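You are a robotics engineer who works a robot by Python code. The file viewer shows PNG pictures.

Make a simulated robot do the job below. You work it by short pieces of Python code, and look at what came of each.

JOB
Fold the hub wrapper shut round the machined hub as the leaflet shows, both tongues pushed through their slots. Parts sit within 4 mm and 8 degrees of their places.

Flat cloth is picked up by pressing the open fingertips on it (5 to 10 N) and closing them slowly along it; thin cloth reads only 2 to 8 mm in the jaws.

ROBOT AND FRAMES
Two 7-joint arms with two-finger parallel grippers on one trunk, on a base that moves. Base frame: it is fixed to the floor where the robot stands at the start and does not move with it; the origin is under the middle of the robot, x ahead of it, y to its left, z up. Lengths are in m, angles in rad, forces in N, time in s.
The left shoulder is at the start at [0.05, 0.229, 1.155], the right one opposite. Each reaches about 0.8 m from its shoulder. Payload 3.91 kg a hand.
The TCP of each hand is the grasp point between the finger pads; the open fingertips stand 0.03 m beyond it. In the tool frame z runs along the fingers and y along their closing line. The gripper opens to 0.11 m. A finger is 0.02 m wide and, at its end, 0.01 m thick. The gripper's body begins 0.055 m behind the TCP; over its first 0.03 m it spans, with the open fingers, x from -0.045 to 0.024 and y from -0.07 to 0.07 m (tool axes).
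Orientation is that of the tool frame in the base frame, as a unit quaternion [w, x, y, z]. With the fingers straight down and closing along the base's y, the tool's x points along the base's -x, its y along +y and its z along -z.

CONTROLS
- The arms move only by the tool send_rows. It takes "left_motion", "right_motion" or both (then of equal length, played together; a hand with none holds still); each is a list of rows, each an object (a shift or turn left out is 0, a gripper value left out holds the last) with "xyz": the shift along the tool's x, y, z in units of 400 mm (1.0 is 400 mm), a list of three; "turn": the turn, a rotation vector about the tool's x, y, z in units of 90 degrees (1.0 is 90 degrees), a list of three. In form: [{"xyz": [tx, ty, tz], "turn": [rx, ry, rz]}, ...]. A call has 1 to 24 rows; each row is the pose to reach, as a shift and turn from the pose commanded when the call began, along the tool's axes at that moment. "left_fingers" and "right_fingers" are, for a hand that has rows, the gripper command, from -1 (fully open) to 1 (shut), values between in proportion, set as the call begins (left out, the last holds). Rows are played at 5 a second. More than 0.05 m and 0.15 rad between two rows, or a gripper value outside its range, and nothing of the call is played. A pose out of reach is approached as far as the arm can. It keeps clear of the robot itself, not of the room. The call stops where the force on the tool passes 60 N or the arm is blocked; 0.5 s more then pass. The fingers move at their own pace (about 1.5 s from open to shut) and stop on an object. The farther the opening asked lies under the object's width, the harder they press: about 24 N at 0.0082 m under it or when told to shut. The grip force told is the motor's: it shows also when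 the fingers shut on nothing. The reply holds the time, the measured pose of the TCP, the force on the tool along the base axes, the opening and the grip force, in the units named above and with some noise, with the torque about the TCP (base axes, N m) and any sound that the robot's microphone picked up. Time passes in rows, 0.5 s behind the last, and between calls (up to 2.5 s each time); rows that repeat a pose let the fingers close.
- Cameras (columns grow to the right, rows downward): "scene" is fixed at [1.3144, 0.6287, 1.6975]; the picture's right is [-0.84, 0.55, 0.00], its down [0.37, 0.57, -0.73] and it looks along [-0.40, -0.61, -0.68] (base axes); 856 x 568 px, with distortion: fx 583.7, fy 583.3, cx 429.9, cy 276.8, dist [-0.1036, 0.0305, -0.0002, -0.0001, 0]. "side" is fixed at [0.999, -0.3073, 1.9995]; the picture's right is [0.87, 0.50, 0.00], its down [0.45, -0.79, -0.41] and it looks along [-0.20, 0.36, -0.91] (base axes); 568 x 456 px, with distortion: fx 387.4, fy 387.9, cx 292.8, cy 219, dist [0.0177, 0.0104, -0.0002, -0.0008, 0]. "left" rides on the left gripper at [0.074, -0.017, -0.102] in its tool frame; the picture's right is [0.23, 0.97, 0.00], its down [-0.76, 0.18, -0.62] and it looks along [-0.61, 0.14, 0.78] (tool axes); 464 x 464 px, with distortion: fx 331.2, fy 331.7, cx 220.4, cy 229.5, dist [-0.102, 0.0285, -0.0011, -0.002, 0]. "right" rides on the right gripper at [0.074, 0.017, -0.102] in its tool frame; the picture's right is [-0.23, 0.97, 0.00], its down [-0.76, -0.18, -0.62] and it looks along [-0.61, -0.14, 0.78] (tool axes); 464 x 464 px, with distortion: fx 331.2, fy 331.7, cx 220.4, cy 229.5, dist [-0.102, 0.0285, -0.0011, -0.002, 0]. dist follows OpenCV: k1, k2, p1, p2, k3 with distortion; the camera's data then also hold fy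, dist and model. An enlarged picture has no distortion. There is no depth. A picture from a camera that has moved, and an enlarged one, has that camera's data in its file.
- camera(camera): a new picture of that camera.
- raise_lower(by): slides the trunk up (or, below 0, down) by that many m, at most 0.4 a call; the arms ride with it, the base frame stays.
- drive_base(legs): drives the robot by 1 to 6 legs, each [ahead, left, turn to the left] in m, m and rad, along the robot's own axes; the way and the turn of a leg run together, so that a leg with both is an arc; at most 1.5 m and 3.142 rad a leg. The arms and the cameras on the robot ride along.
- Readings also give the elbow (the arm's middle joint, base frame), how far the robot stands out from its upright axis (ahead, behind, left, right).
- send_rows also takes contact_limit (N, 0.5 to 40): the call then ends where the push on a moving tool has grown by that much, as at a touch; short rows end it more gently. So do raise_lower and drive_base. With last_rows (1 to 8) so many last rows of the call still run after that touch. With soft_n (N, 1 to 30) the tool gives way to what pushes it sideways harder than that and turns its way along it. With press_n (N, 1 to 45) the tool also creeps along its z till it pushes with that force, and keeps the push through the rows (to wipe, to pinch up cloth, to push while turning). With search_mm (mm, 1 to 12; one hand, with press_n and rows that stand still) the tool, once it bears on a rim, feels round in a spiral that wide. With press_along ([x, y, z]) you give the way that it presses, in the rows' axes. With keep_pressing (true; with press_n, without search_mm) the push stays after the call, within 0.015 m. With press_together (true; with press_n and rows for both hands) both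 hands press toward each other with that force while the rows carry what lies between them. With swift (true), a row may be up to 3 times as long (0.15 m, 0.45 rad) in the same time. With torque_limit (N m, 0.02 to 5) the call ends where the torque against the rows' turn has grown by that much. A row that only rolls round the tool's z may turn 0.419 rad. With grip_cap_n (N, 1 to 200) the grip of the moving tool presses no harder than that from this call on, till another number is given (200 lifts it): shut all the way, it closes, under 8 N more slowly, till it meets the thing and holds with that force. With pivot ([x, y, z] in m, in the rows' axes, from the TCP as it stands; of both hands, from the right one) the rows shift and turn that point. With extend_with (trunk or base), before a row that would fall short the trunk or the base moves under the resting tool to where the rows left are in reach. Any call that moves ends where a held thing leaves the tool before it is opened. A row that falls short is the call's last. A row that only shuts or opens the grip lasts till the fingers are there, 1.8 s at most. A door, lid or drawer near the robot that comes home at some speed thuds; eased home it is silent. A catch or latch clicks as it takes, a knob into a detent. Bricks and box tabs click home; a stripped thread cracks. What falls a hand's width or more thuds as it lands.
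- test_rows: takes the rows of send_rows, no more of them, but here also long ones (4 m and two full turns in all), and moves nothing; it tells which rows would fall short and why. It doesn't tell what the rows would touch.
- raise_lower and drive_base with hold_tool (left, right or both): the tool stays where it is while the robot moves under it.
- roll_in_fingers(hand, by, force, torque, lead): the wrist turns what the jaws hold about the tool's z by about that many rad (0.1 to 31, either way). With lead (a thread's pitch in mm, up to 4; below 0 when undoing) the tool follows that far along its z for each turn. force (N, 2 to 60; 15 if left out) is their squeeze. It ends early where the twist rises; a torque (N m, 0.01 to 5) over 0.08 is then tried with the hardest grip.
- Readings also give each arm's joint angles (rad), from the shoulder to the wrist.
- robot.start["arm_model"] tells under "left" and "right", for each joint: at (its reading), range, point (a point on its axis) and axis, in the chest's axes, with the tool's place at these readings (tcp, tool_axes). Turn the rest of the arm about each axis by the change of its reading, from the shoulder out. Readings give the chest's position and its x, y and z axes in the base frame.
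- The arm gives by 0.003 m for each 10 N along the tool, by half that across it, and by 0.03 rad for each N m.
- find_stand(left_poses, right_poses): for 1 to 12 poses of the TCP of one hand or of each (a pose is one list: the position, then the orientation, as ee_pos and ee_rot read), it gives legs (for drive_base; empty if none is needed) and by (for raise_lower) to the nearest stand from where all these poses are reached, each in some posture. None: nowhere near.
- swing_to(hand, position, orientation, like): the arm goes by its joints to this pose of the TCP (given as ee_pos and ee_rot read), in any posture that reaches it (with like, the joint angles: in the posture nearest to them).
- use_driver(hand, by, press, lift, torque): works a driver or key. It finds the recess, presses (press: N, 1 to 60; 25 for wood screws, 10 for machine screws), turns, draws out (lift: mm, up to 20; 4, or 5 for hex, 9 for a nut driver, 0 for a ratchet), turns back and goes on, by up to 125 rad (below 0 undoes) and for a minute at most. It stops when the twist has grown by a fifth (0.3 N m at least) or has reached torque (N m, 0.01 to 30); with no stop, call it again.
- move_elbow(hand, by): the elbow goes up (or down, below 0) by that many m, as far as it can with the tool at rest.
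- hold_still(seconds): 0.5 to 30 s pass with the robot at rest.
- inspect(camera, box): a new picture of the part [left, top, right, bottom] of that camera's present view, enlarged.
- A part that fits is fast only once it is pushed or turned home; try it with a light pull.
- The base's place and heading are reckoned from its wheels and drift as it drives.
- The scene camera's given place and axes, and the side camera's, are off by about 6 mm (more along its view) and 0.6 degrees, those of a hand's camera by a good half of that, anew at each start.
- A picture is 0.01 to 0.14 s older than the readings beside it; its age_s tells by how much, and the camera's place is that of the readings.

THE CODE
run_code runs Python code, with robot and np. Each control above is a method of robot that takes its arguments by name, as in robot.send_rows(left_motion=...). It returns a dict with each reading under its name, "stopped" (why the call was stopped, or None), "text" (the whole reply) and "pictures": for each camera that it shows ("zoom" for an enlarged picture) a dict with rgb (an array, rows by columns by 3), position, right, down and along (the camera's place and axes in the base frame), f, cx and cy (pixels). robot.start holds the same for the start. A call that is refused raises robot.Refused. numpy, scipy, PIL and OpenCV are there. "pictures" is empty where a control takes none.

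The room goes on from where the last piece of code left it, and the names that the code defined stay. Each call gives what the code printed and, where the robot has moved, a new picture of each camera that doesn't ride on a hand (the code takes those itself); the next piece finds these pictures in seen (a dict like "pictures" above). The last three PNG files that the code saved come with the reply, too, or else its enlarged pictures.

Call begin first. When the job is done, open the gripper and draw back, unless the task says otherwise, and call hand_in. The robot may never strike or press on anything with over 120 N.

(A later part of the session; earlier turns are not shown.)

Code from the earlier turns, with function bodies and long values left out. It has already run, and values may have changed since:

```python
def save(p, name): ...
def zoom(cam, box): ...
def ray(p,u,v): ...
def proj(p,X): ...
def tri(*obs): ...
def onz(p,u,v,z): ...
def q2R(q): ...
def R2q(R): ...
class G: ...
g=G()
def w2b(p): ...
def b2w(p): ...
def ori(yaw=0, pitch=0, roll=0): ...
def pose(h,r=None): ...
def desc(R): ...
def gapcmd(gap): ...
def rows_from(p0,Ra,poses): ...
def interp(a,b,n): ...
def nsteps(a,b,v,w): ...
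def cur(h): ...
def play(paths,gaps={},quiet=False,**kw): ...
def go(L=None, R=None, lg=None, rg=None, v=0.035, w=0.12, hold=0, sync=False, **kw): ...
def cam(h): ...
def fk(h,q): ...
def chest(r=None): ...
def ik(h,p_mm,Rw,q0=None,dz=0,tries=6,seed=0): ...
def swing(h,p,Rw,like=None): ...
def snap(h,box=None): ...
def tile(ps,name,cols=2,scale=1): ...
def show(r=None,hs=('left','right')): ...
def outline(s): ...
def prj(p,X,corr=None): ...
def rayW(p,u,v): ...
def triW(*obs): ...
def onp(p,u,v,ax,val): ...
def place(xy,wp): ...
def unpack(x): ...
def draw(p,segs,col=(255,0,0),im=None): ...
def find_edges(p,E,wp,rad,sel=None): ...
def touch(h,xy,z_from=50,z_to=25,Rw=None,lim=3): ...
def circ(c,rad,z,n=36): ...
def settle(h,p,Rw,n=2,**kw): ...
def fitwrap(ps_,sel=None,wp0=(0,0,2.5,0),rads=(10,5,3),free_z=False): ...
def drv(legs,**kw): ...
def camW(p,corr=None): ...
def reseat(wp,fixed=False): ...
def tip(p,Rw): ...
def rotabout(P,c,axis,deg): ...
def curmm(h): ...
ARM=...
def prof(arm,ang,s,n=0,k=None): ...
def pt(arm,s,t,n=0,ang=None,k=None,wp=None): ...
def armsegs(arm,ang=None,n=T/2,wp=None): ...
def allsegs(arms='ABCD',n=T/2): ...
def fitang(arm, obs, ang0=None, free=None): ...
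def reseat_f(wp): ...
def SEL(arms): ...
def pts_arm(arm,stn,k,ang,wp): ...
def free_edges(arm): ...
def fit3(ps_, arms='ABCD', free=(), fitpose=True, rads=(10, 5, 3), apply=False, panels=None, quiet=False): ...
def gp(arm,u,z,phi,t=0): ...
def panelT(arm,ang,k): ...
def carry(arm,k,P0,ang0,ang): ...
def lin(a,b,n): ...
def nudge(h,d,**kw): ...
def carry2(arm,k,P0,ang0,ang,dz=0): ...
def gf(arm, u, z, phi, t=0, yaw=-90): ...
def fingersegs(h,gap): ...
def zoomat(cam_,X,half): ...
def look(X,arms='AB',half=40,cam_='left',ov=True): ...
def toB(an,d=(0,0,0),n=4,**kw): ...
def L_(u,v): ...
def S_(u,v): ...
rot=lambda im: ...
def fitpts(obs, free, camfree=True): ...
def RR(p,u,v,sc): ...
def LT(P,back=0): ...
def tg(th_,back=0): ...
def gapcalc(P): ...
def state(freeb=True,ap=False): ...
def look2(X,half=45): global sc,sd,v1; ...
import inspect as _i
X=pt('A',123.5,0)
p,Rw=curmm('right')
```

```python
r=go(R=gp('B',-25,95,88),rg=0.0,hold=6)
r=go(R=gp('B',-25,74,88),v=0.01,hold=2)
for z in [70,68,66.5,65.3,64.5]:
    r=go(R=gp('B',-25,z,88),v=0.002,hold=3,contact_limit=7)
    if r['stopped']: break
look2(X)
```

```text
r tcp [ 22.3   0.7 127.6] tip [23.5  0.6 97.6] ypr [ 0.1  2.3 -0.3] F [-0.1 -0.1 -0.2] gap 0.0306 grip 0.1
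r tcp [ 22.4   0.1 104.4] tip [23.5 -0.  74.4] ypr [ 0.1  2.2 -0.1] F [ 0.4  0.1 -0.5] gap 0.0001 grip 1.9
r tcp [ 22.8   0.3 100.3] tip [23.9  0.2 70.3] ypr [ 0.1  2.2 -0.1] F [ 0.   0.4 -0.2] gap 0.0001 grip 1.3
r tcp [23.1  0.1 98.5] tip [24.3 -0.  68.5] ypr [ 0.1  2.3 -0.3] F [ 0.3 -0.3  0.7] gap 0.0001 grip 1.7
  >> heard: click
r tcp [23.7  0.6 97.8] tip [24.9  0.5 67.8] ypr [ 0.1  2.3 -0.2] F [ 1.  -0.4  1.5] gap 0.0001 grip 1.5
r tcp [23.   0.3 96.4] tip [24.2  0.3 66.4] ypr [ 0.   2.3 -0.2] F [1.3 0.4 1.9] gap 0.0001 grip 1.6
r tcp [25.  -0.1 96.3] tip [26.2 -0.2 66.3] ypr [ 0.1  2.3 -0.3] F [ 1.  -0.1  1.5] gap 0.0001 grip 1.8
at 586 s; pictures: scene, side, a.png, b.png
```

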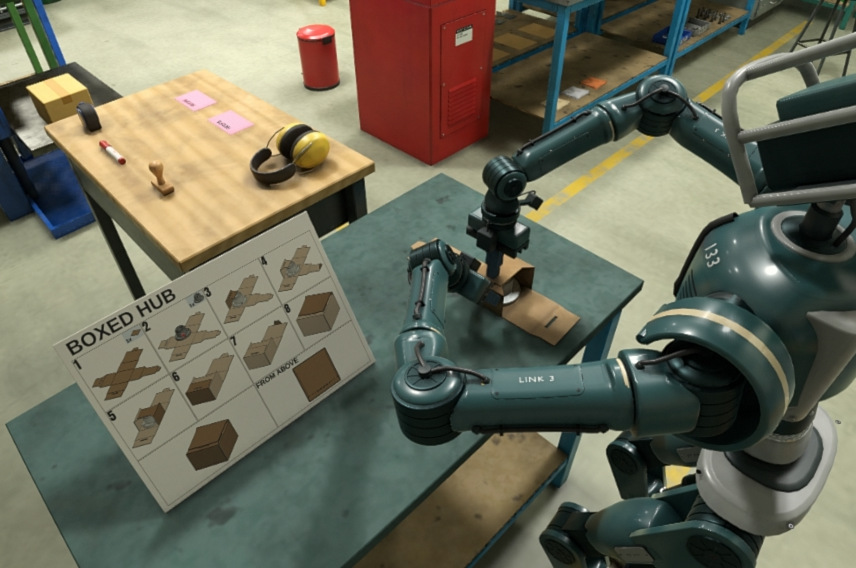

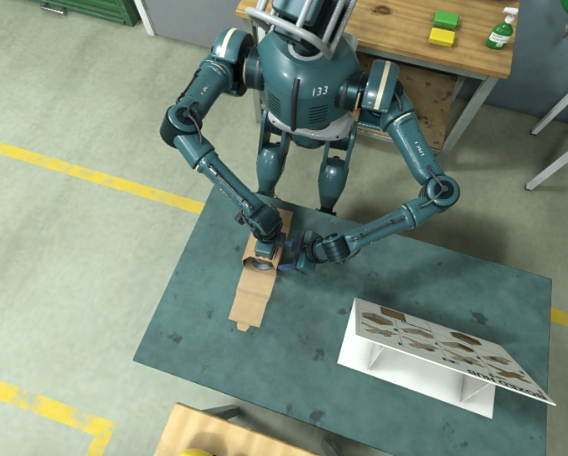

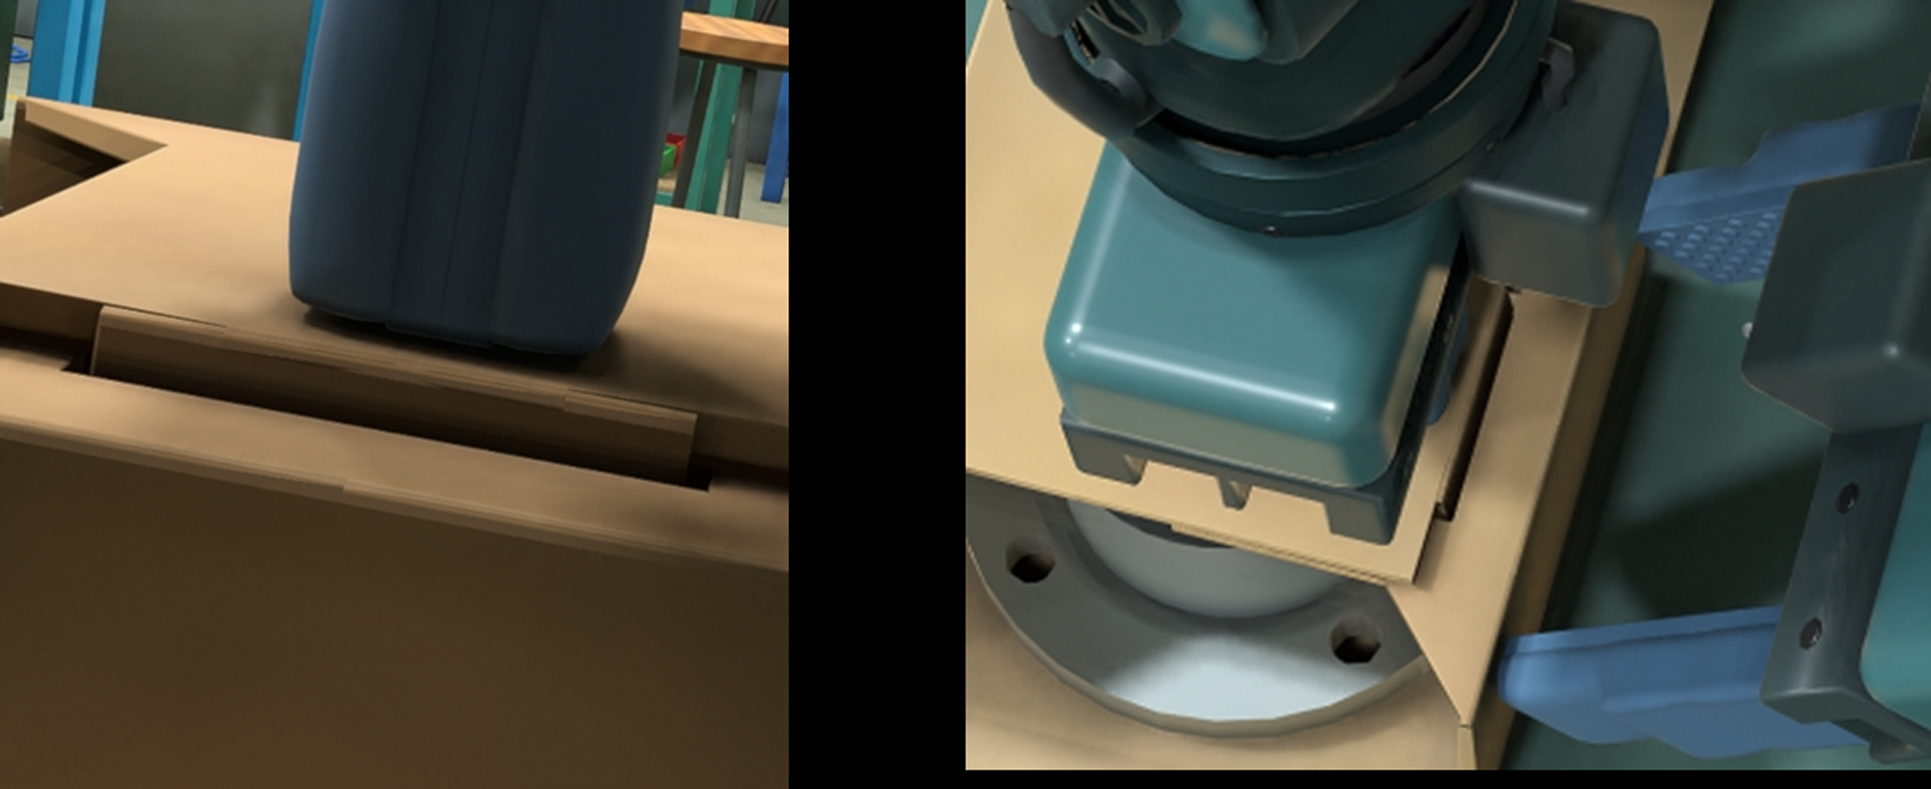

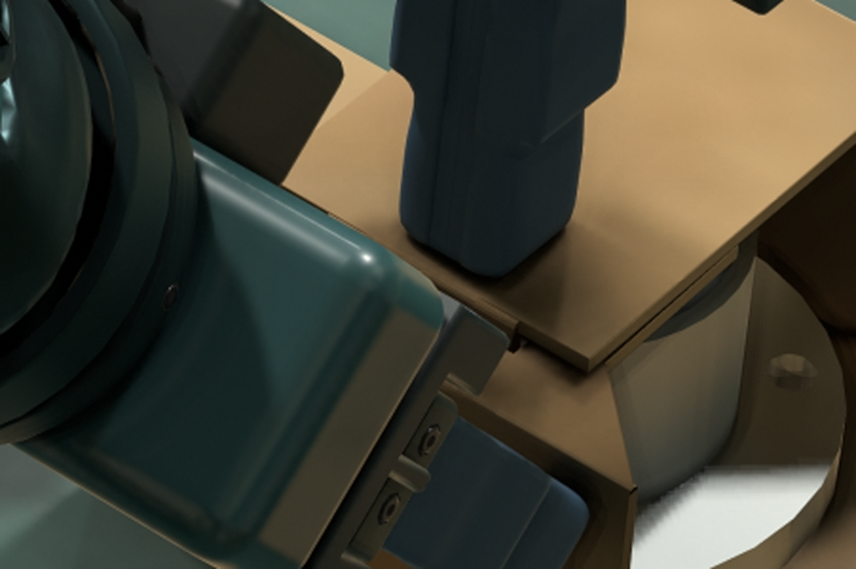

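```python
for z in [63.8,63.1,62.4,61.7]:
    r=go(R=gp('B',-25,z,88),v=0.002,hold=3,contact_limit=6)
    F=np.array(r['right_mean force']) if 'right_mean force' in r else None
    if r['stopped'] or (F is not None and F[2]>6): break
look2(X)
```

```text
r tcp [23.   0.8 95.3] tip [24.2  0.8 65.3] ypr [ 0.1  2.3 -0.2] F [1.1 0.1 1.9] gap 0.0001 grip 1.7
r tcp [23.2  0.8 95. ] tip [24.3  0.7 65. ] ypr [ 0.1  2.2 -0.3] F [0.5 0.  2.8] gap 0.0001 grip 1.6
r tcp [23.4 -0.3 94.3] tip [24.5 -0.4 64.3] ypr [ 0.1  2.2 -0.3] F [ 0.6 -0.2  3.4] gap 0.0001 grip 1.9
r tcp [23.4 -0.2 94.1] tip [24.6 -0.4 64.1] ypr [ 0.1  2.3 -0.4] F [ 1.4 -1.8  4.3] gap 0.0001 grip 2.2
at 590 s; pictures: scene, side, a.png, b.png
```

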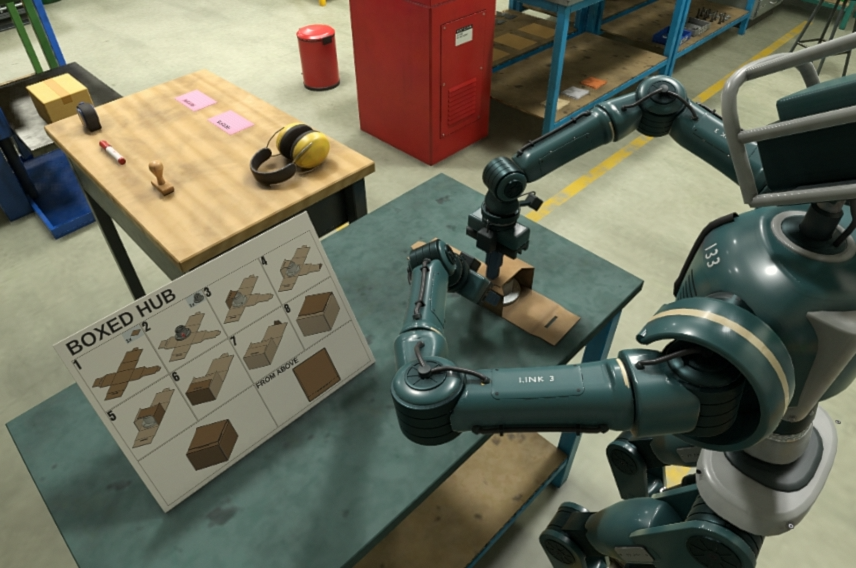

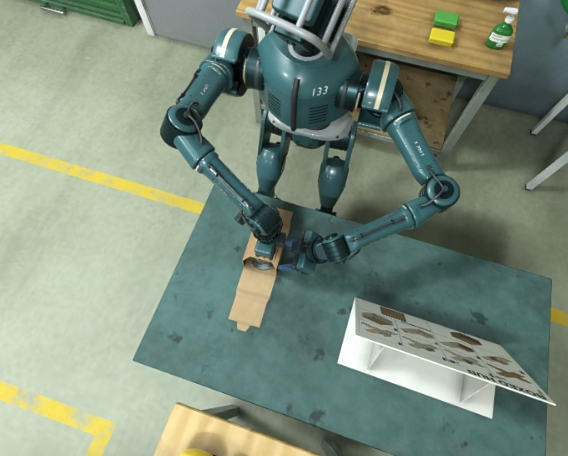

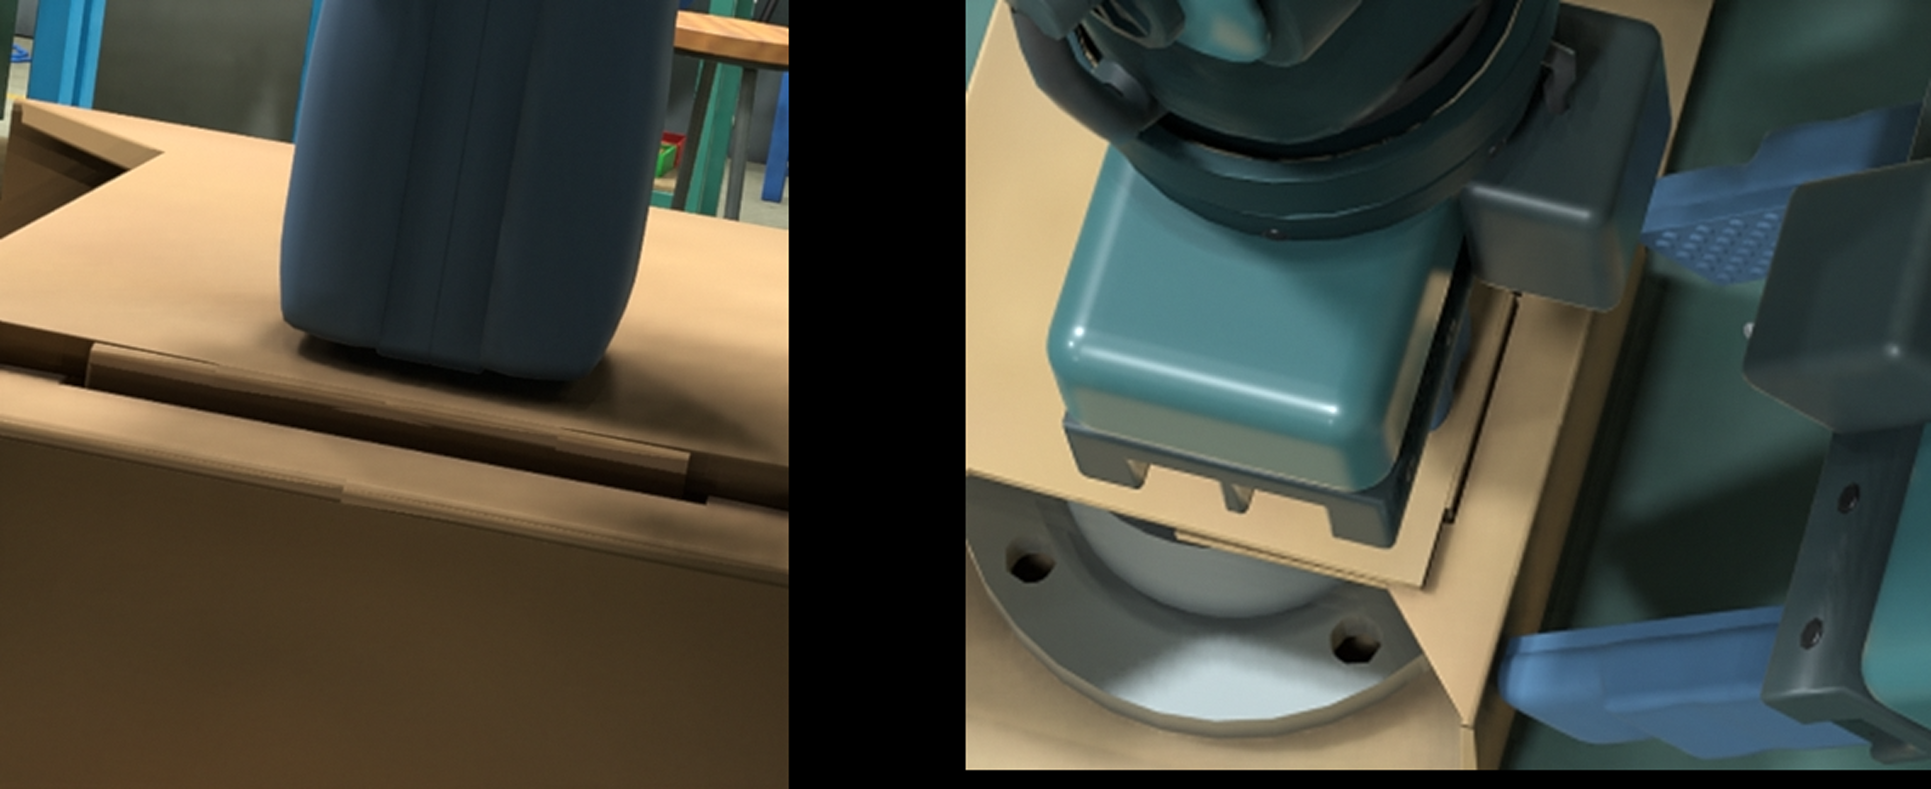

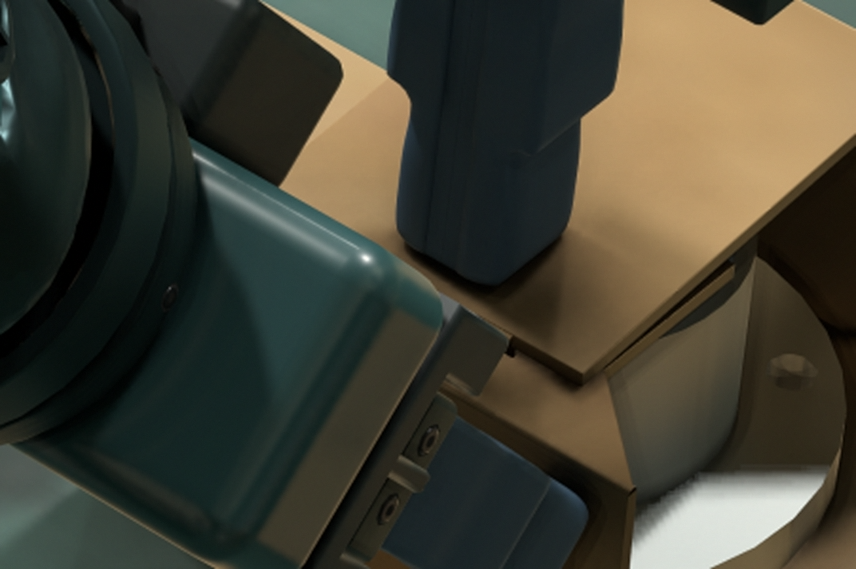

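```python
r=go(R=gp('B',-25,68,88),v=0.0006,hold=1)
r=go(R=gp('B',-25,76,88),v=0.002,hold=1)
r=go(R=gp('B',-10,130,80),v=0.015,hold=1)
look2(X)
sd=state()
```

```text
r tcp [22.8  1.5 99. ] tip [24.   1.4 69. ] ypr [ 0.1  2.2 -0.1] F [ 0.5 -0.4  0.3] gap 0.0001 grip 1.9
r tcp [ 23.6   0.5 106.4] tip [24.8  0.4 76.4] ypr [ 0.1  2.3 -0.2] F [-0.6 -0.5  0.6] gap 0.0001 grip 1.8
r tcp [  4.1   0.4 161.8] tip [  9.4   0.4 132.3] ypr [ 0.3 10.1 -0.2] F [ 0.5 -0.  -0.3] gap 0.0001 grip 1.3
   wp [-1.   0.   4.8] a1 90.3 b1 89.7
at 595 s; pictures: scene, side, a.png, b.png
```

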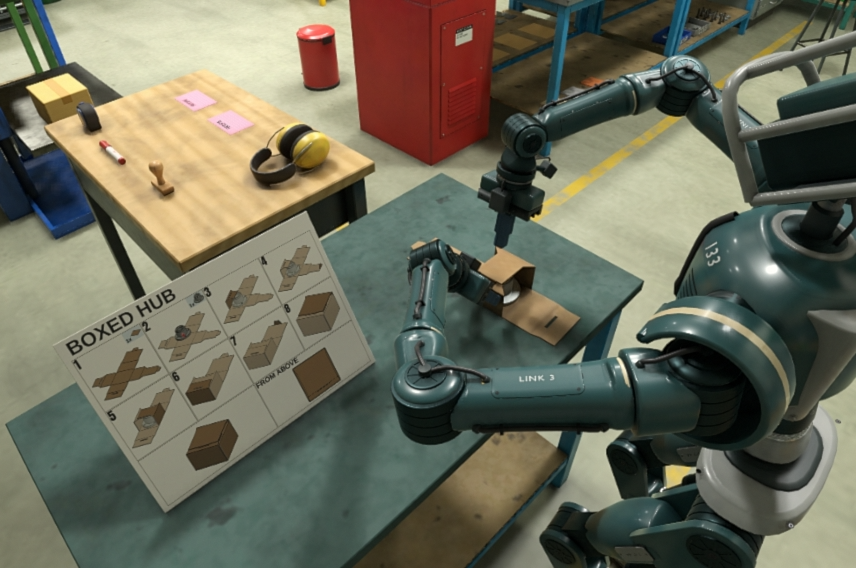

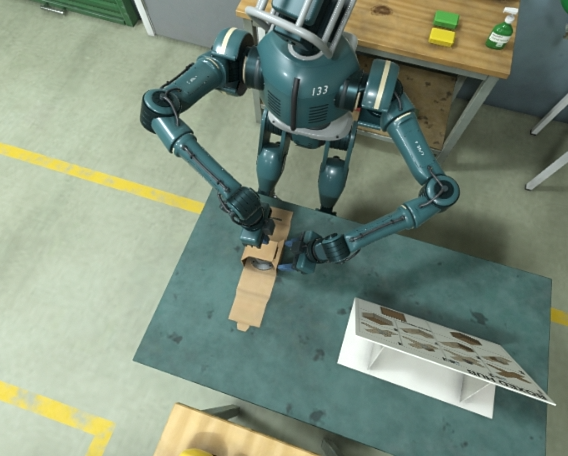

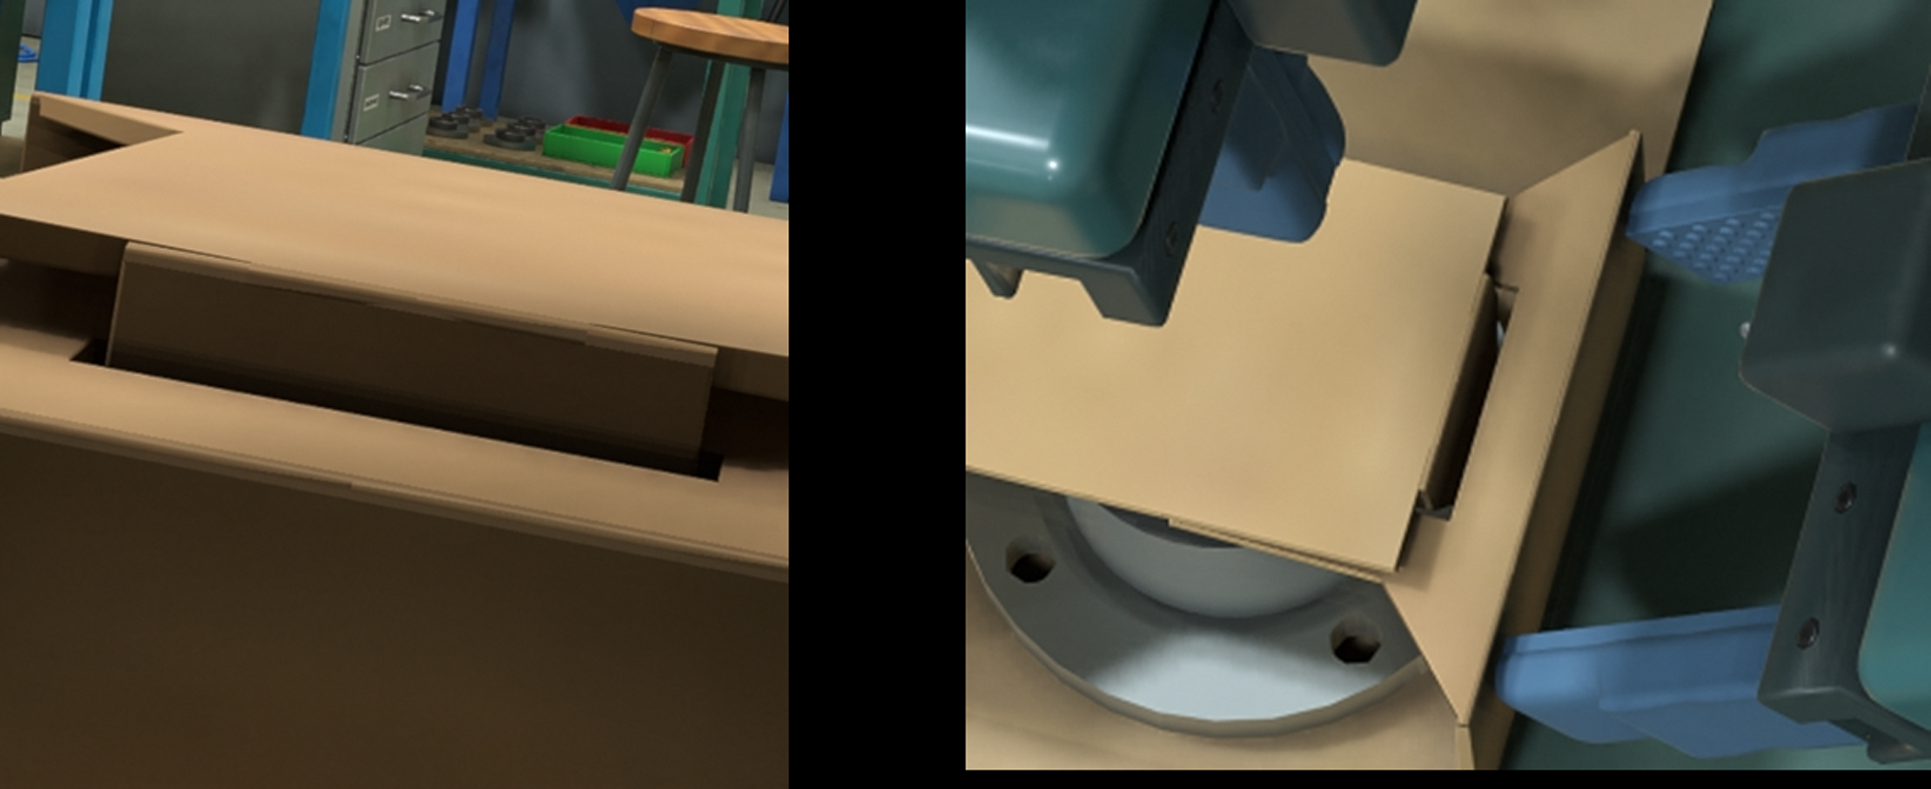

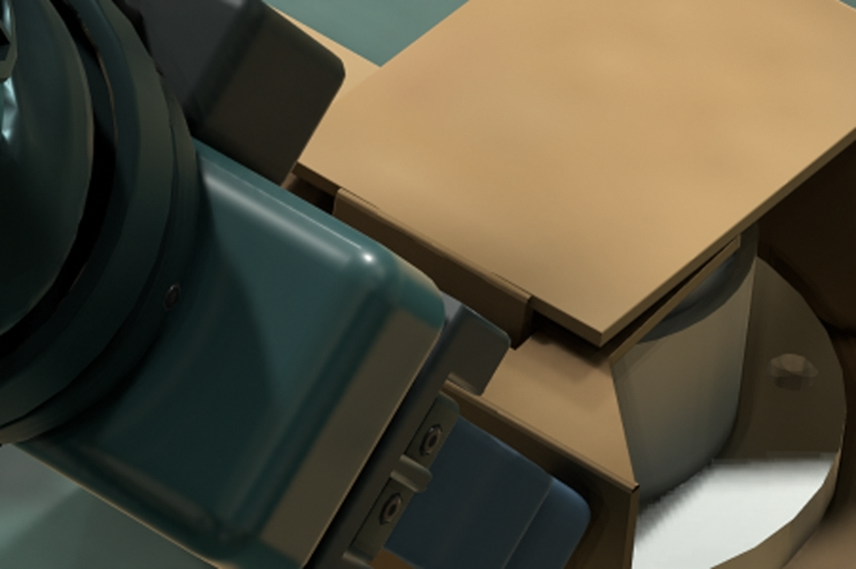

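```python
r=go(L=gp('A',63,46,50),v=0.0006,hold=1)
sd=state()
r=go(L=gp('A',72,47,50),v=0.002,hold=1)
sd=state()
look2(X)
```

```text
l tcp [83.1  0.6 70.2] tip [63.8  0.6 47.2] ypr [-179.8   39.9   -0.2] F [-1.   0.4  1. ] gap 0.0657 grip 0.2
   wp [-1.  -0.1  4.8] a1 90.2 b1 89.5
l tcp [92.5  0.2 71.4] tip [73.3  0.2 48.4] ypr [-180.    39.9    0. ] F [0.  1.  0.2] gap 0.0657 grip 0.0
   wp [-1.  -0.1  4.7] a1 89.9 b1 89.5
at 598 s; pictures: scene, side, a.png, b.png
```

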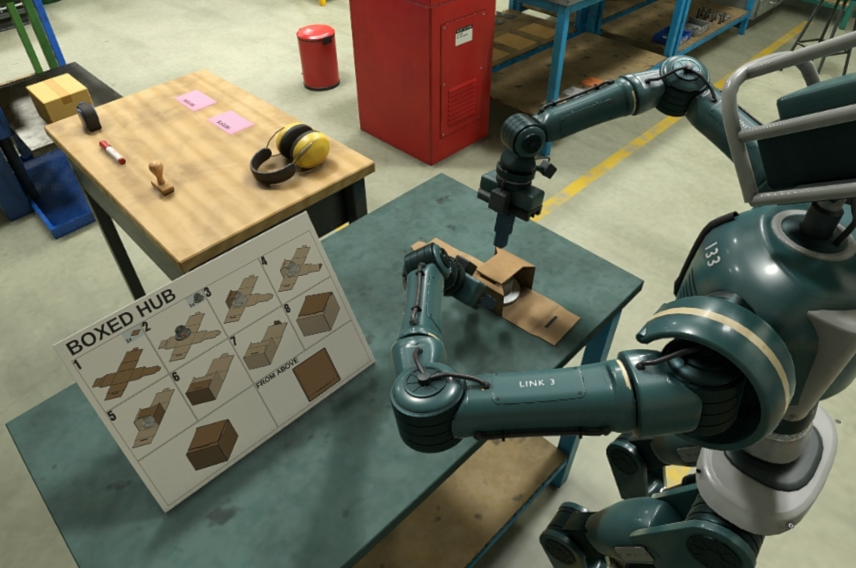

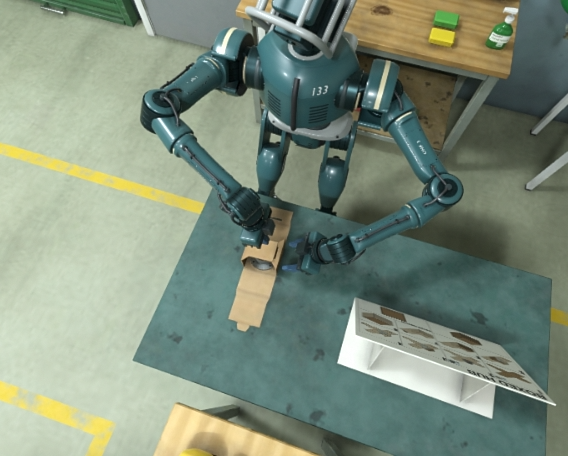

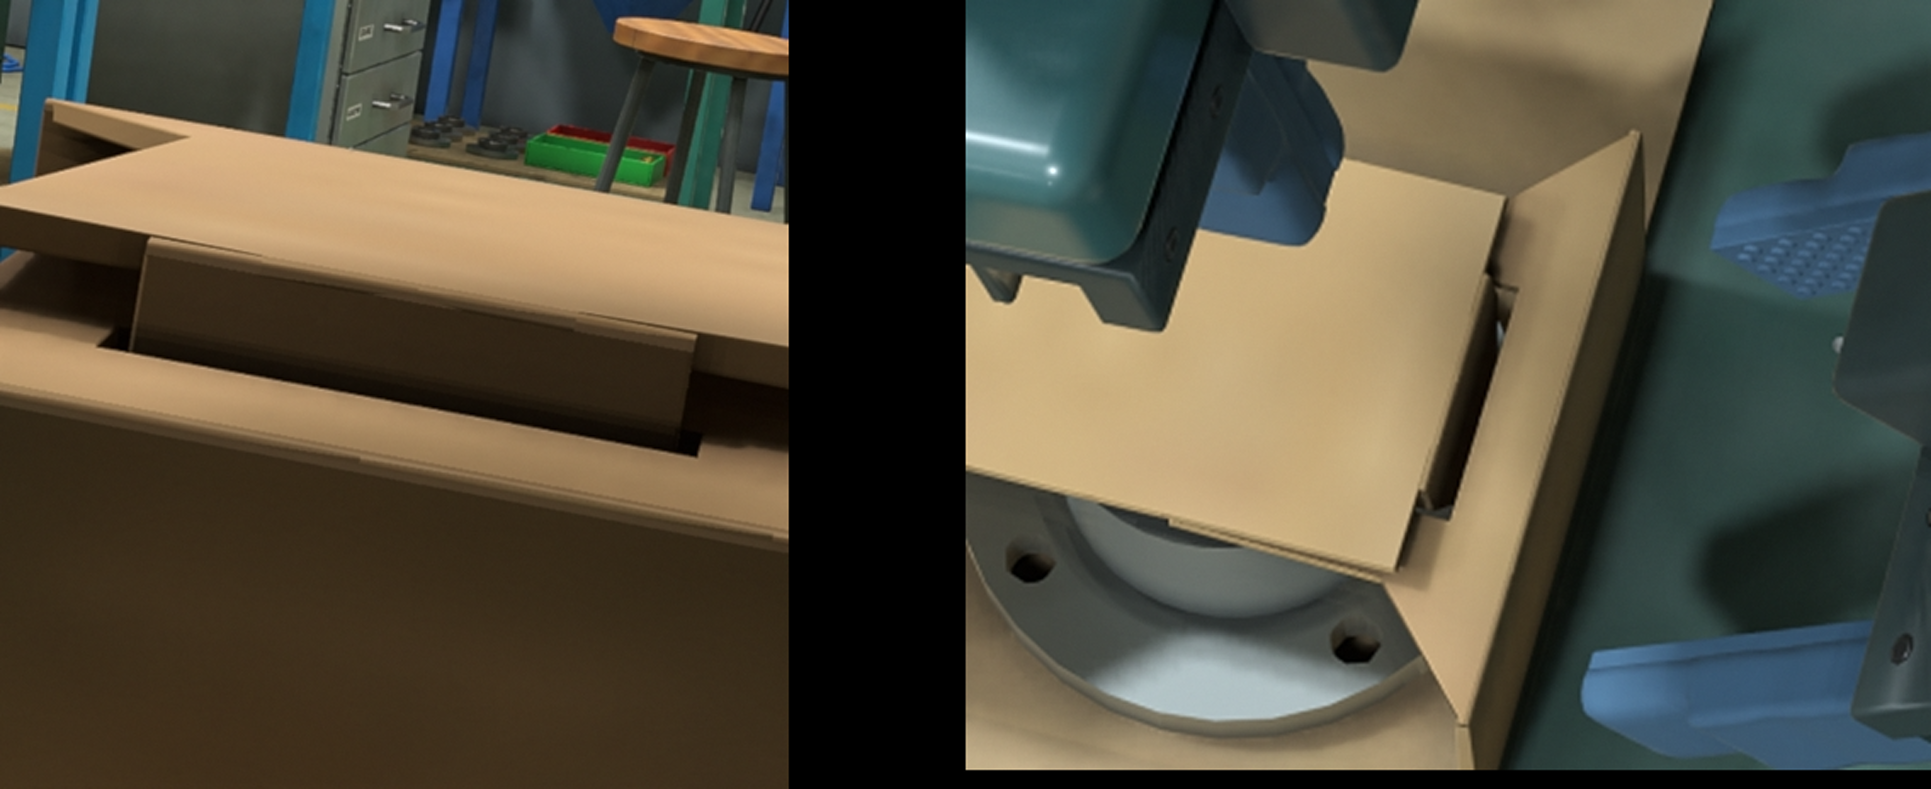

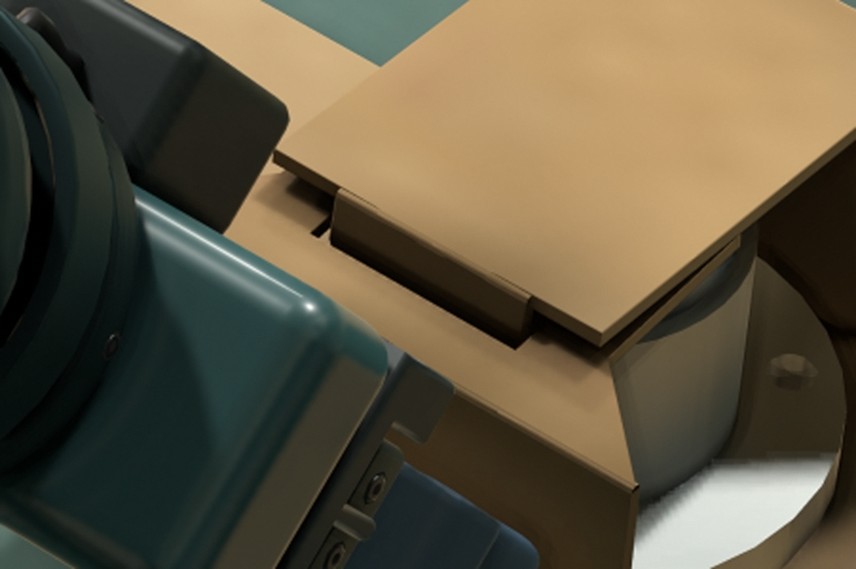

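```python
r=go(L=[gp('A',100,70,50),gp('A',130,130,60)],R=gp('B',90,150,70),lg=0.1,rg=0.1,v=0.02,hold=2) if False else None
r=go(L=[gp('A',100,70,50),gp('A',110,120,60)],lg=0.1,v=0.02,hold=2)
r=go(R=gp('B',90,130,70),rg=0.1,v=0.02,hold=2)
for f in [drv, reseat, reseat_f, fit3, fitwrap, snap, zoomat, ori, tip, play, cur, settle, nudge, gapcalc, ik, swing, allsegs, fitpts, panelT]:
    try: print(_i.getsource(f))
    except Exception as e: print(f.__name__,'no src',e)
print(ARM)
```

```text
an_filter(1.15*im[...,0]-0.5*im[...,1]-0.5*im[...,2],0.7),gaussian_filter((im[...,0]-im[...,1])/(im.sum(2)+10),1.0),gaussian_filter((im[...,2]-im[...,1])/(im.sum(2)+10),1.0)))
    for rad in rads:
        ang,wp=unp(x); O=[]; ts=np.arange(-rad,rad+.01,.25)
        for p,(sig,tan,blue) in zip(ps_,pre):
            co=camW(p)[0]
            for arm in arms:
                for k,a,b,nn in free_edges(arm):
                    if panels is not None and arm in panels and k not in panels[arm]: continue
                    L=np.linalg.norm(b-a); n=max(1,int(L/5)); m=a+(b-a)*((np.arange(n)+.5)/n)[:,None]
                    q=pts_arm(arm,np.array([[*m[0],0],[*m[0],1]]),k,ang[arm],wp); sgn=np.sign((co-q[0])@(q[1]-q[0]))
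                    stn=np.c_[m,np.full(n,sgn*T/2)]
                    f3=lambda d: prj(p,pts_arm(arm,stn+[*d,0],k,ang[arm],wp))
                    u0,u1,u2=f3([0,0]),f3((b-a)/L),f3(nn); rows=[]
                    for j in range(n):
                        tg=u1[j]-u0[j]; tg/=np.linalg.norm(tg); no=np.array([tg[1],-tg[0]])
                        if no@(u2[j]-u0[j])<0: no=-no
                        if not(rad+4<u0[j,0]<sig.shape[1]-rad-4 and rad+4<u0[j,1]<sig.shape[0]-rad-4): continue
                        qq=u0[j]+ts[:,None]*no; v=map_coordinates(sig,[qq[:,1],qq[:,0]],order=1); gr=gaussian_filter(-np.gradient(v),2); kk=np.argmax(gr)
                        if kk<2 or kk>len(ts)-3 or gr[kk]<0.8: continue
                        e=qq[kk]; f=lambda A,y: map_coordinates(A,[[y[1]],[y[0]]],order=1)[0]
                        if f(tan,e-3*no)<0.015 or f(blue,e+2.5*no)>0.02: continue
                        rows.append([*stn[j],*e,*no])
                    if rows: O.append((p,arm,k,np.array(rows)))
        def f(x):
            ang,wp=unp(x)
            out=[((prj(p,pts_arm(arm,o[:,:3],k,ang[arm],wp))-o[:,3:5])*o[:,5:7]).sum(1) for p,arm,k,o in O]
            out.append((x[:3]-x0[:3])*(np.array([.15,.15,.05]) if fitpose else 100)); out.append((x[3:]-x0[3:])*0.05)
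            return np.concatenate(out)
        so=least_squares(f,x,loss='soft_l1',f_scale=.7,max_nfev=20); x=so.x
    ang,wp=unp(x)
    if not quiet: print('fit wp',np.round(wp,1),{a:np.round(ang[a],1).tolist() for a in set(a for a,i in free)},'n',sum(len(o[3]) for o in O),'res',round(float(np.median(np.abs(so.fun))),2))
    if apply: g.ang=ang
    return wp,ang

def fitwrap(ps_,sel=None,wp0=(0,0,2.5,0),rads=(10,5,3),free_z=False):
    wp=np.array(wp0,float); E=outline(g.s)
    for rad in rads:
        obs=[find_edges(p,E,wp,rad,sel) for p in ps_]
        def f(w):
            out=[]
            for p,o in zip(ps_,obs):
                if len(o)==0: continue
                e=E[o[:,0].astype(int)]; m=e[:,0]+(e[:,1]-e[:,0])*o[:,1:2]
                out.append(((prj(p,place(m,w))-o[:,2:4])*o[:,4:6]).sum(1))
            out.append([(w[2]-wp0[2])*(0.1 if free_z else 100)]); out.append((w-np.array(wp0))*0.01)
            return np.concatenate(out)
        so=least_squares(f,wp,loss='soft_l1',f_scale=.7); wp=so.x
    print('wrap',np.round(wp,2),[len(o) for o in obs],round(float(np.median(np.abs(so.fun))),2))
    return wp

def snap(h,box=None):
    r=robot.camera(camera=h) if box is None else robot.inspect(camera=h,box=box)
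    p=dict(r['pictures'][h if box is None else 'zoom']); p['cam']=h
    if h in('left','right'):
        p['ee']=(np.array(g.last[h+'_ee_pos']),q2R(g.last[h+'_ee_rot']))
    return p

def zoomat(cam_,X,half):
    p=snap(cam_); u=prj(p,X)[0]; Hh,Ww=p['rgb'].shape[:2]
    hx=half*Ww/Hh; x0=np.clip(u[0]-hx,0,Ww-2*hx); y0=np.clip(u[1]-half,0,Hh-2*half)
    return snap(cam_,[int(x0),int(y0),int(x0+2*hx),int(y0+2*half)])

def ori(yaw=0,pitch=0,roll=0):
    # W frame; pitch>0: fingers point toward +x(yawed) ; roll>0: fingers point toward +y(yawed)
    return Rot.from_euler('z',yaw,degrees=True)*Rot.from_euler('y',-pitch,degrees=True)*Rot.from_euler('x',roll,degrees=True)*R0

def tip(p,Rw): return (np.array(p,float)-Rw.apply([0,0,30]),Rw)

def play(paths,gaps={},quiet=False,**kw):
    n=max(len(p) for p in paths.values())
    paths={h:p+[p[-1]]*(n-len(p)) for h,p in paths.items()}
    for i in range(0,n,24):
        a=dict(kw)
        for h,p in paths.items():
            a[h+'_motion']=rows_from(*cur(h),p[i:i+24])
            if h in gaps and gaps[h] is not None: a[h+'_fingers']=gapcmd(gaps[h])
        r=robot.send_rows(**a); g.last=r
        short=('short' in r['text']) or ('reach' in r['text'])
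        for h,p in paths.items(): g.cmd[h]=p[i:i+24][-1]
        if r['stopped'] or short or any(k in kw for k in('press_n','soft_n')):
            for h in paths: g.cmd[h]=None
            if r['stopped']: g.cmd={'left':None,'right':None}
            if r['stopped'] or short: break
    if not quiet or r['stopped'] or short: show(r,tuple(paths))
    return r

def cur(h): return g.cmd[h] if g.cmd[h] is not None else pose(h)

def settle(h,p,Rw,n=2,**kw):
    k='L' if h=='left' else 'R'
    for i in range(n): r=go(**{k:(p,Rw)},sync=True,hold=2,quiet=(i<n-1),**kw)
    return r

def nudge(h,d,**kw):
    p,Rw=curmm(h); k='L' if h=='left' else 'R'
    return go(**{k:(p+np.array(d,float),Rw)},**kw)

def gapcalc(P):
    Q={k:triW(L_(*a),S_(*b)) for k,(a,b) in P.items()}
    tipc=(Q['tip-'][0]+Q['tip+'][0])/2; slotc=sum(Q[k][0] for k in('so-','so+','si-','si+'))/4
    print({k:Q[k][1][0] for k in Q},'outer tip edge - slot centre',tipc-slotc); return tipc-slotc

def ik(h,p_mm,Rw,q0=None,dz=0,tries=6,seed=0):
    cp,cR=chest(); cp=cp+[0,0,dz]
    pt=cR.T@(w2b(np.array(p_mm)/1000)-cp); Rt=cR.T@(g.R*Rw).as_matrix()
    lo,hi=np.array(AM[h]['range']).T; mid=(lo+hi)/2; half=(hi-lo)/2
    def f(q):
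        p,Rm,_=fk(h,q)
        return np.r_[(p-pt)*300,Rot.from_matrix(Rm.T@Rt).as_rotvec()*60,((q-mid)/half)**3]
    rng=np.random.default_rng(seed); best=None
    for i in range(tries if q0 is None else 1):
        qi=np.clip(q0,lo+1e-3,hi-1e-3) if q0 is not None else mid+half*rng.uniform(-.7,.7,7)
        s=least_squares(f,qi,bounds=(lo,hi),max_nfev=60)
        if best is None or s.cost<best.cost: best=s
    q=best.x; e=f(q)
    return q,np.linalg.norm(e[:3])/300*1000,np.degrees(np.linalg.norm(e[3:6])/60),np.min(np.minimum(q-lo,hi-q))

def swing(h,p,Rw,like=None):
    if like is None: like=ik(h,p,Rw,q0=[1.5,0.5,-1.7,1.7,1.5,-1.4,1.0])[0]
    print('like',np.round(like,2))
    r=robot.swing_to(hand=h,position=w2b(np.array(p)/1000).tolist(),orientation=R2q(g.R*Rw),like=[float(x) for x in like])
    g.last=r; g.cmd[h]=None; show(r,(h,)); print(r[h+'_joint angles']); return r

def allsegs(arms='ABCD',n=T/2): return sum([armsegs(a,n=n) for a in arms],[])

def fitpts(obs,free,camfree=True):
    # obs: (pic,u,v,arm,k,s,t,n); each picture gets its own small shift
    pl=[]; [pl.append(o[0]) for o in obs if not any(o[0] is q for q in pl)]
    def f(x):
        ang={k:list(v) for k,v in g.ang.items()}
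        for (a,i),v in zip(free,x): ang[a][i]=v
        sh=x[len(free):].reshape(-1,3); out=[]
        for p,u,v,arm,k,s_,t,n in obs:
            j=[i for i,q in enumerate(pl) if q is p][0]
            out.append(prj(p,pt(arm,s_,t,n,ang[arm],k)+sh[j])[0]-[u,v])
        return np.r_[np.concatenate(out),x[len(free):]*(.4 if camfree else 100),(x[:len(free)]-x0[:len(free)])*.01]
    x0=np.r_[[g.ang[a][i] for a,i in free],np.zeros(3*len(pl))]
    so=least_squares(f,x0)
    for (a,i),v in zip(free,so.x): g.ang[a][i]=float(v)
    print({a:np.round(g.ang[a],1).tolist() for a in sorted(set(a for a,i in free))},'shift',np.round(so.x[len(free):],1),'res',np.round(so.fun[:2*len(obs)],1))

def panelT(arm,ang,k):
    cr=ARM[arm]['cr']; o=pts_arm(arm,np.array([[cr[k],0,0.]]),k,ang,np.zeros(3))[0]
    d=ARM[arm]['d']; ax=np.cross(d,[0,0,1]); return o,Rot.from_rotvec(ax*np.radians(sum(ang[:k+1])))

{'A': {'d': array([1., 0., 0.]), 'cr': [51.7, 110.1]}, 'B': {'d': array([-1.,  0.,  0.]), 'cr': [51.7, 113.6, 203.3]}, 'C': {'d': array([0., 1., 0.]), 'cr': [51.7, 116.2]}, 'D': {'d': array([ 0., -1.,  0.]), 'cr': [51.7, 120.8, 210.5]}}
at 601 s; pictures: scene, side
```

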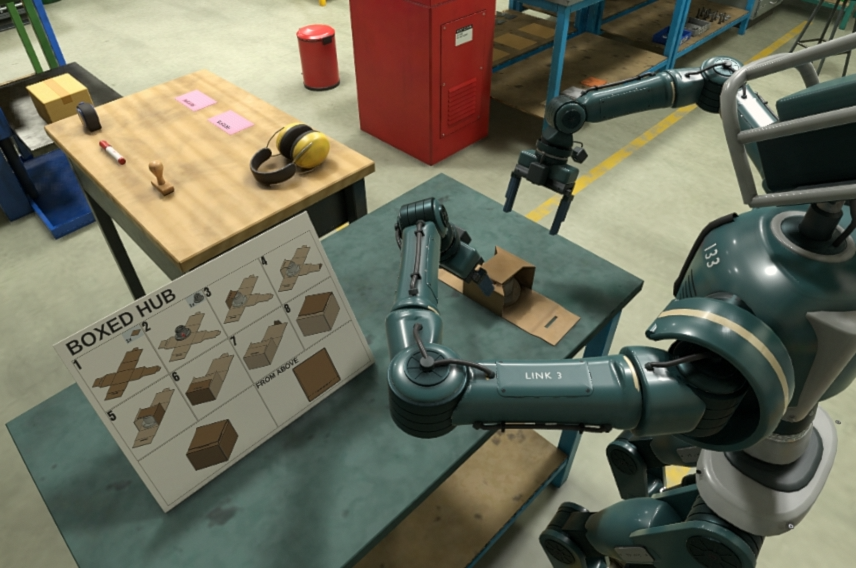

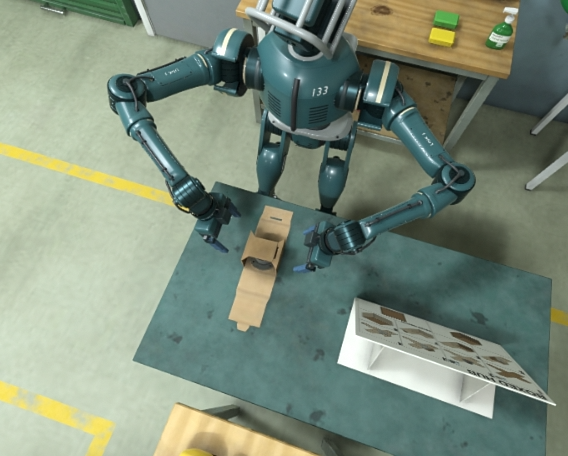

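```python
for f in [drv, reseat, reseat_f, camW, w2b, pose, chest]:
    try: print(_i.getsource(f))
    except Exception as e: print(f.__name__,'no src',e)
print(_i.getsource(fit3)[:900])
print(g.s)
vl=snap('left'); vr=snap('right')
w,an=fit3([vl,vr],'AB',free=[('A',0),('A',1),('B',0),('B',1)],panels={'B':[0,1]},apply=True,rads=(12,6,3))
tile([draw(vl,allsegs('ABCD')),draw(vr,allsegs('ABCD'))],'a.png',2,2)
```

```text
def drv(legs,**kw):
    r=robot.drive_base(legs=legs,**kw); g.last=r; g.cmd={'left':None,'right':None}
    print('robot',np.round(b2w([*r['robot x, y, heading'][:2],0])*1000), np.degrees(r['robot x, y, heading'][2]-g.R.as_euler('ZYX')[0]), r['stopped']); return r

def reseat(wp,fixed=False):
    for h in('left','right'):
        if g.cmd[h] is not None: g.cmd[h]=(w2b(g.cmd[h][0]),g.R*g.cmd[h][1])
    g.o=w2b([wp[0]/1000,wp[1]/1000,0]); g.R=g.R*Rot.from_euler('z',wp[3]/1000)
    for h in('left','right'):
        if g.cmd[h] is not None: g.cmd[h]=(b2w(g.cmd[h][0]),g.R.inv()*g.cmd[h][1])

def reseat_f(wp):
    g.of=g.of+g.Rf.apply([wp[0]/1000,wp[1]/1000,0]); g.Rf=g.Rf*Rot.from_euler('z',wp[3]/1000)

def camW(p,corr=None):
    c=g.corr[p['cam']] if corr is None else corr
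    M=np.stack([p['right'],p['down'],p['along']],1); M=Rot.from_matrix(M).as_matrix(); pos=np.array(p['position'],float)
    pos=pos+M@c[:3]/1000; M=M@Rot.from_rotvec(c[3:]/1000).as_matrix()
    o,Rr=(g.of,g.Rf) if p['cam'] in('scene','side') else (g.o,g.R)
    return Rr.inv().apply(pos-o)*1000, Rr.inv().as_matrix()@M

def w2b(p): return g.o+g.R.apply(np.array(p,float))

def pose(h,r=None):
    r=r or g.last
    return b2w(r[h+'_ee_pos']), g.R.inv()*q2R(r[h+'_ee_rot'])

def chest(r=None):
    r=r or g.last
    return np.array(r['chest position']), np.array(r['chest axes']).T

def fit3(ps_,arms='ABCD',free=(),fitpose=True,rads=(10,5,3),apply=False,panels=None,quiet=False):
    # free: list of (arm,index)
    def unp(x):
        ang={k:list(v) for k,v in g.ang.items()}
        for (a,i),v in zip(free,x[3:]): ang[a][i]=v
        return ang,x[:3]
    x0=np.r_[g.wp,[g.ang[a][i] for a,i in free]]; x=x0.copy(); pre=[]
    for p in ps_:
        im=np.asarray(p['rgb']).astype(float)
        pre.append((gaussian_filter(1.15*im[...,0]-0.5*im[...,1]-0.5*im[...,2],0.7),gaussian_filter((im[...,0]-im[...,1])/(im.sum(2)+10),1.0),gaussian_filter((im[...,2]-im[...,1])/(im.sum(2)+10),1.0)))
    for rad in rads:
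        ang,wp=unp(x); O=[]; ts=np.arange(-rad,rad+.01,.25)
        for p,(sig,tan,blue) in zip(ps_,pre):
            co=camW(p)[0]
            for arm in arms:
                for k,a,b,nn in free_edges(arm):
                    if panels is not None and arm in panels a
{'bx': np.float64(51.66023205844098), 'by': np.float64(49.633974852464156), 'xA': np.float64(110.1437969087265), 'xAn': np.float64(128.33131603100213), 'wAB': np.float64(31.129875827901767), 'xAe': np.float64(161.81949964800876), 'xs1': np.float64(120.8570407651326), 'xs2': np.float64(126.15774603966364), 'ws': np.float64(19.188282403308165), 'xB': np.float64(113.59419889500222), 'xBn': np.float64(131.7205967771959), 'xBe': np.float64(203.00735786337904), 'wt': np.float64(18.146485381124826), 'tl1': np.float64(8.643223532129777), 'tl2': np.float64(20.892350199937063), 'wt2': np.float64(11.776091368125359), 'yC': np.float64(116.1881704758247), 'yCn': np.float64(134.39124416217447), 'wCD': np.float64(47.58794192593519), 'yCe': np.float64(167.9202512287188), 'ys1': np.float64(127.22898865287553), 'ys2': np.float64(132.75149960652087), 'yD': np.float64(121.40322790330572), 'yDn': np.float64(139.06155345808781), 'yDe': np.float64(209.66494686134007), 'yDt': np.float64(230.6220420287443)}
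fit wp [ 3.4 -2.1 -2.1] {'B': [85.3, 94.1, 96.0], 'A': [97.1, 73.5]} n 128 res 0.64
at 601 s; pictures: a.png
```

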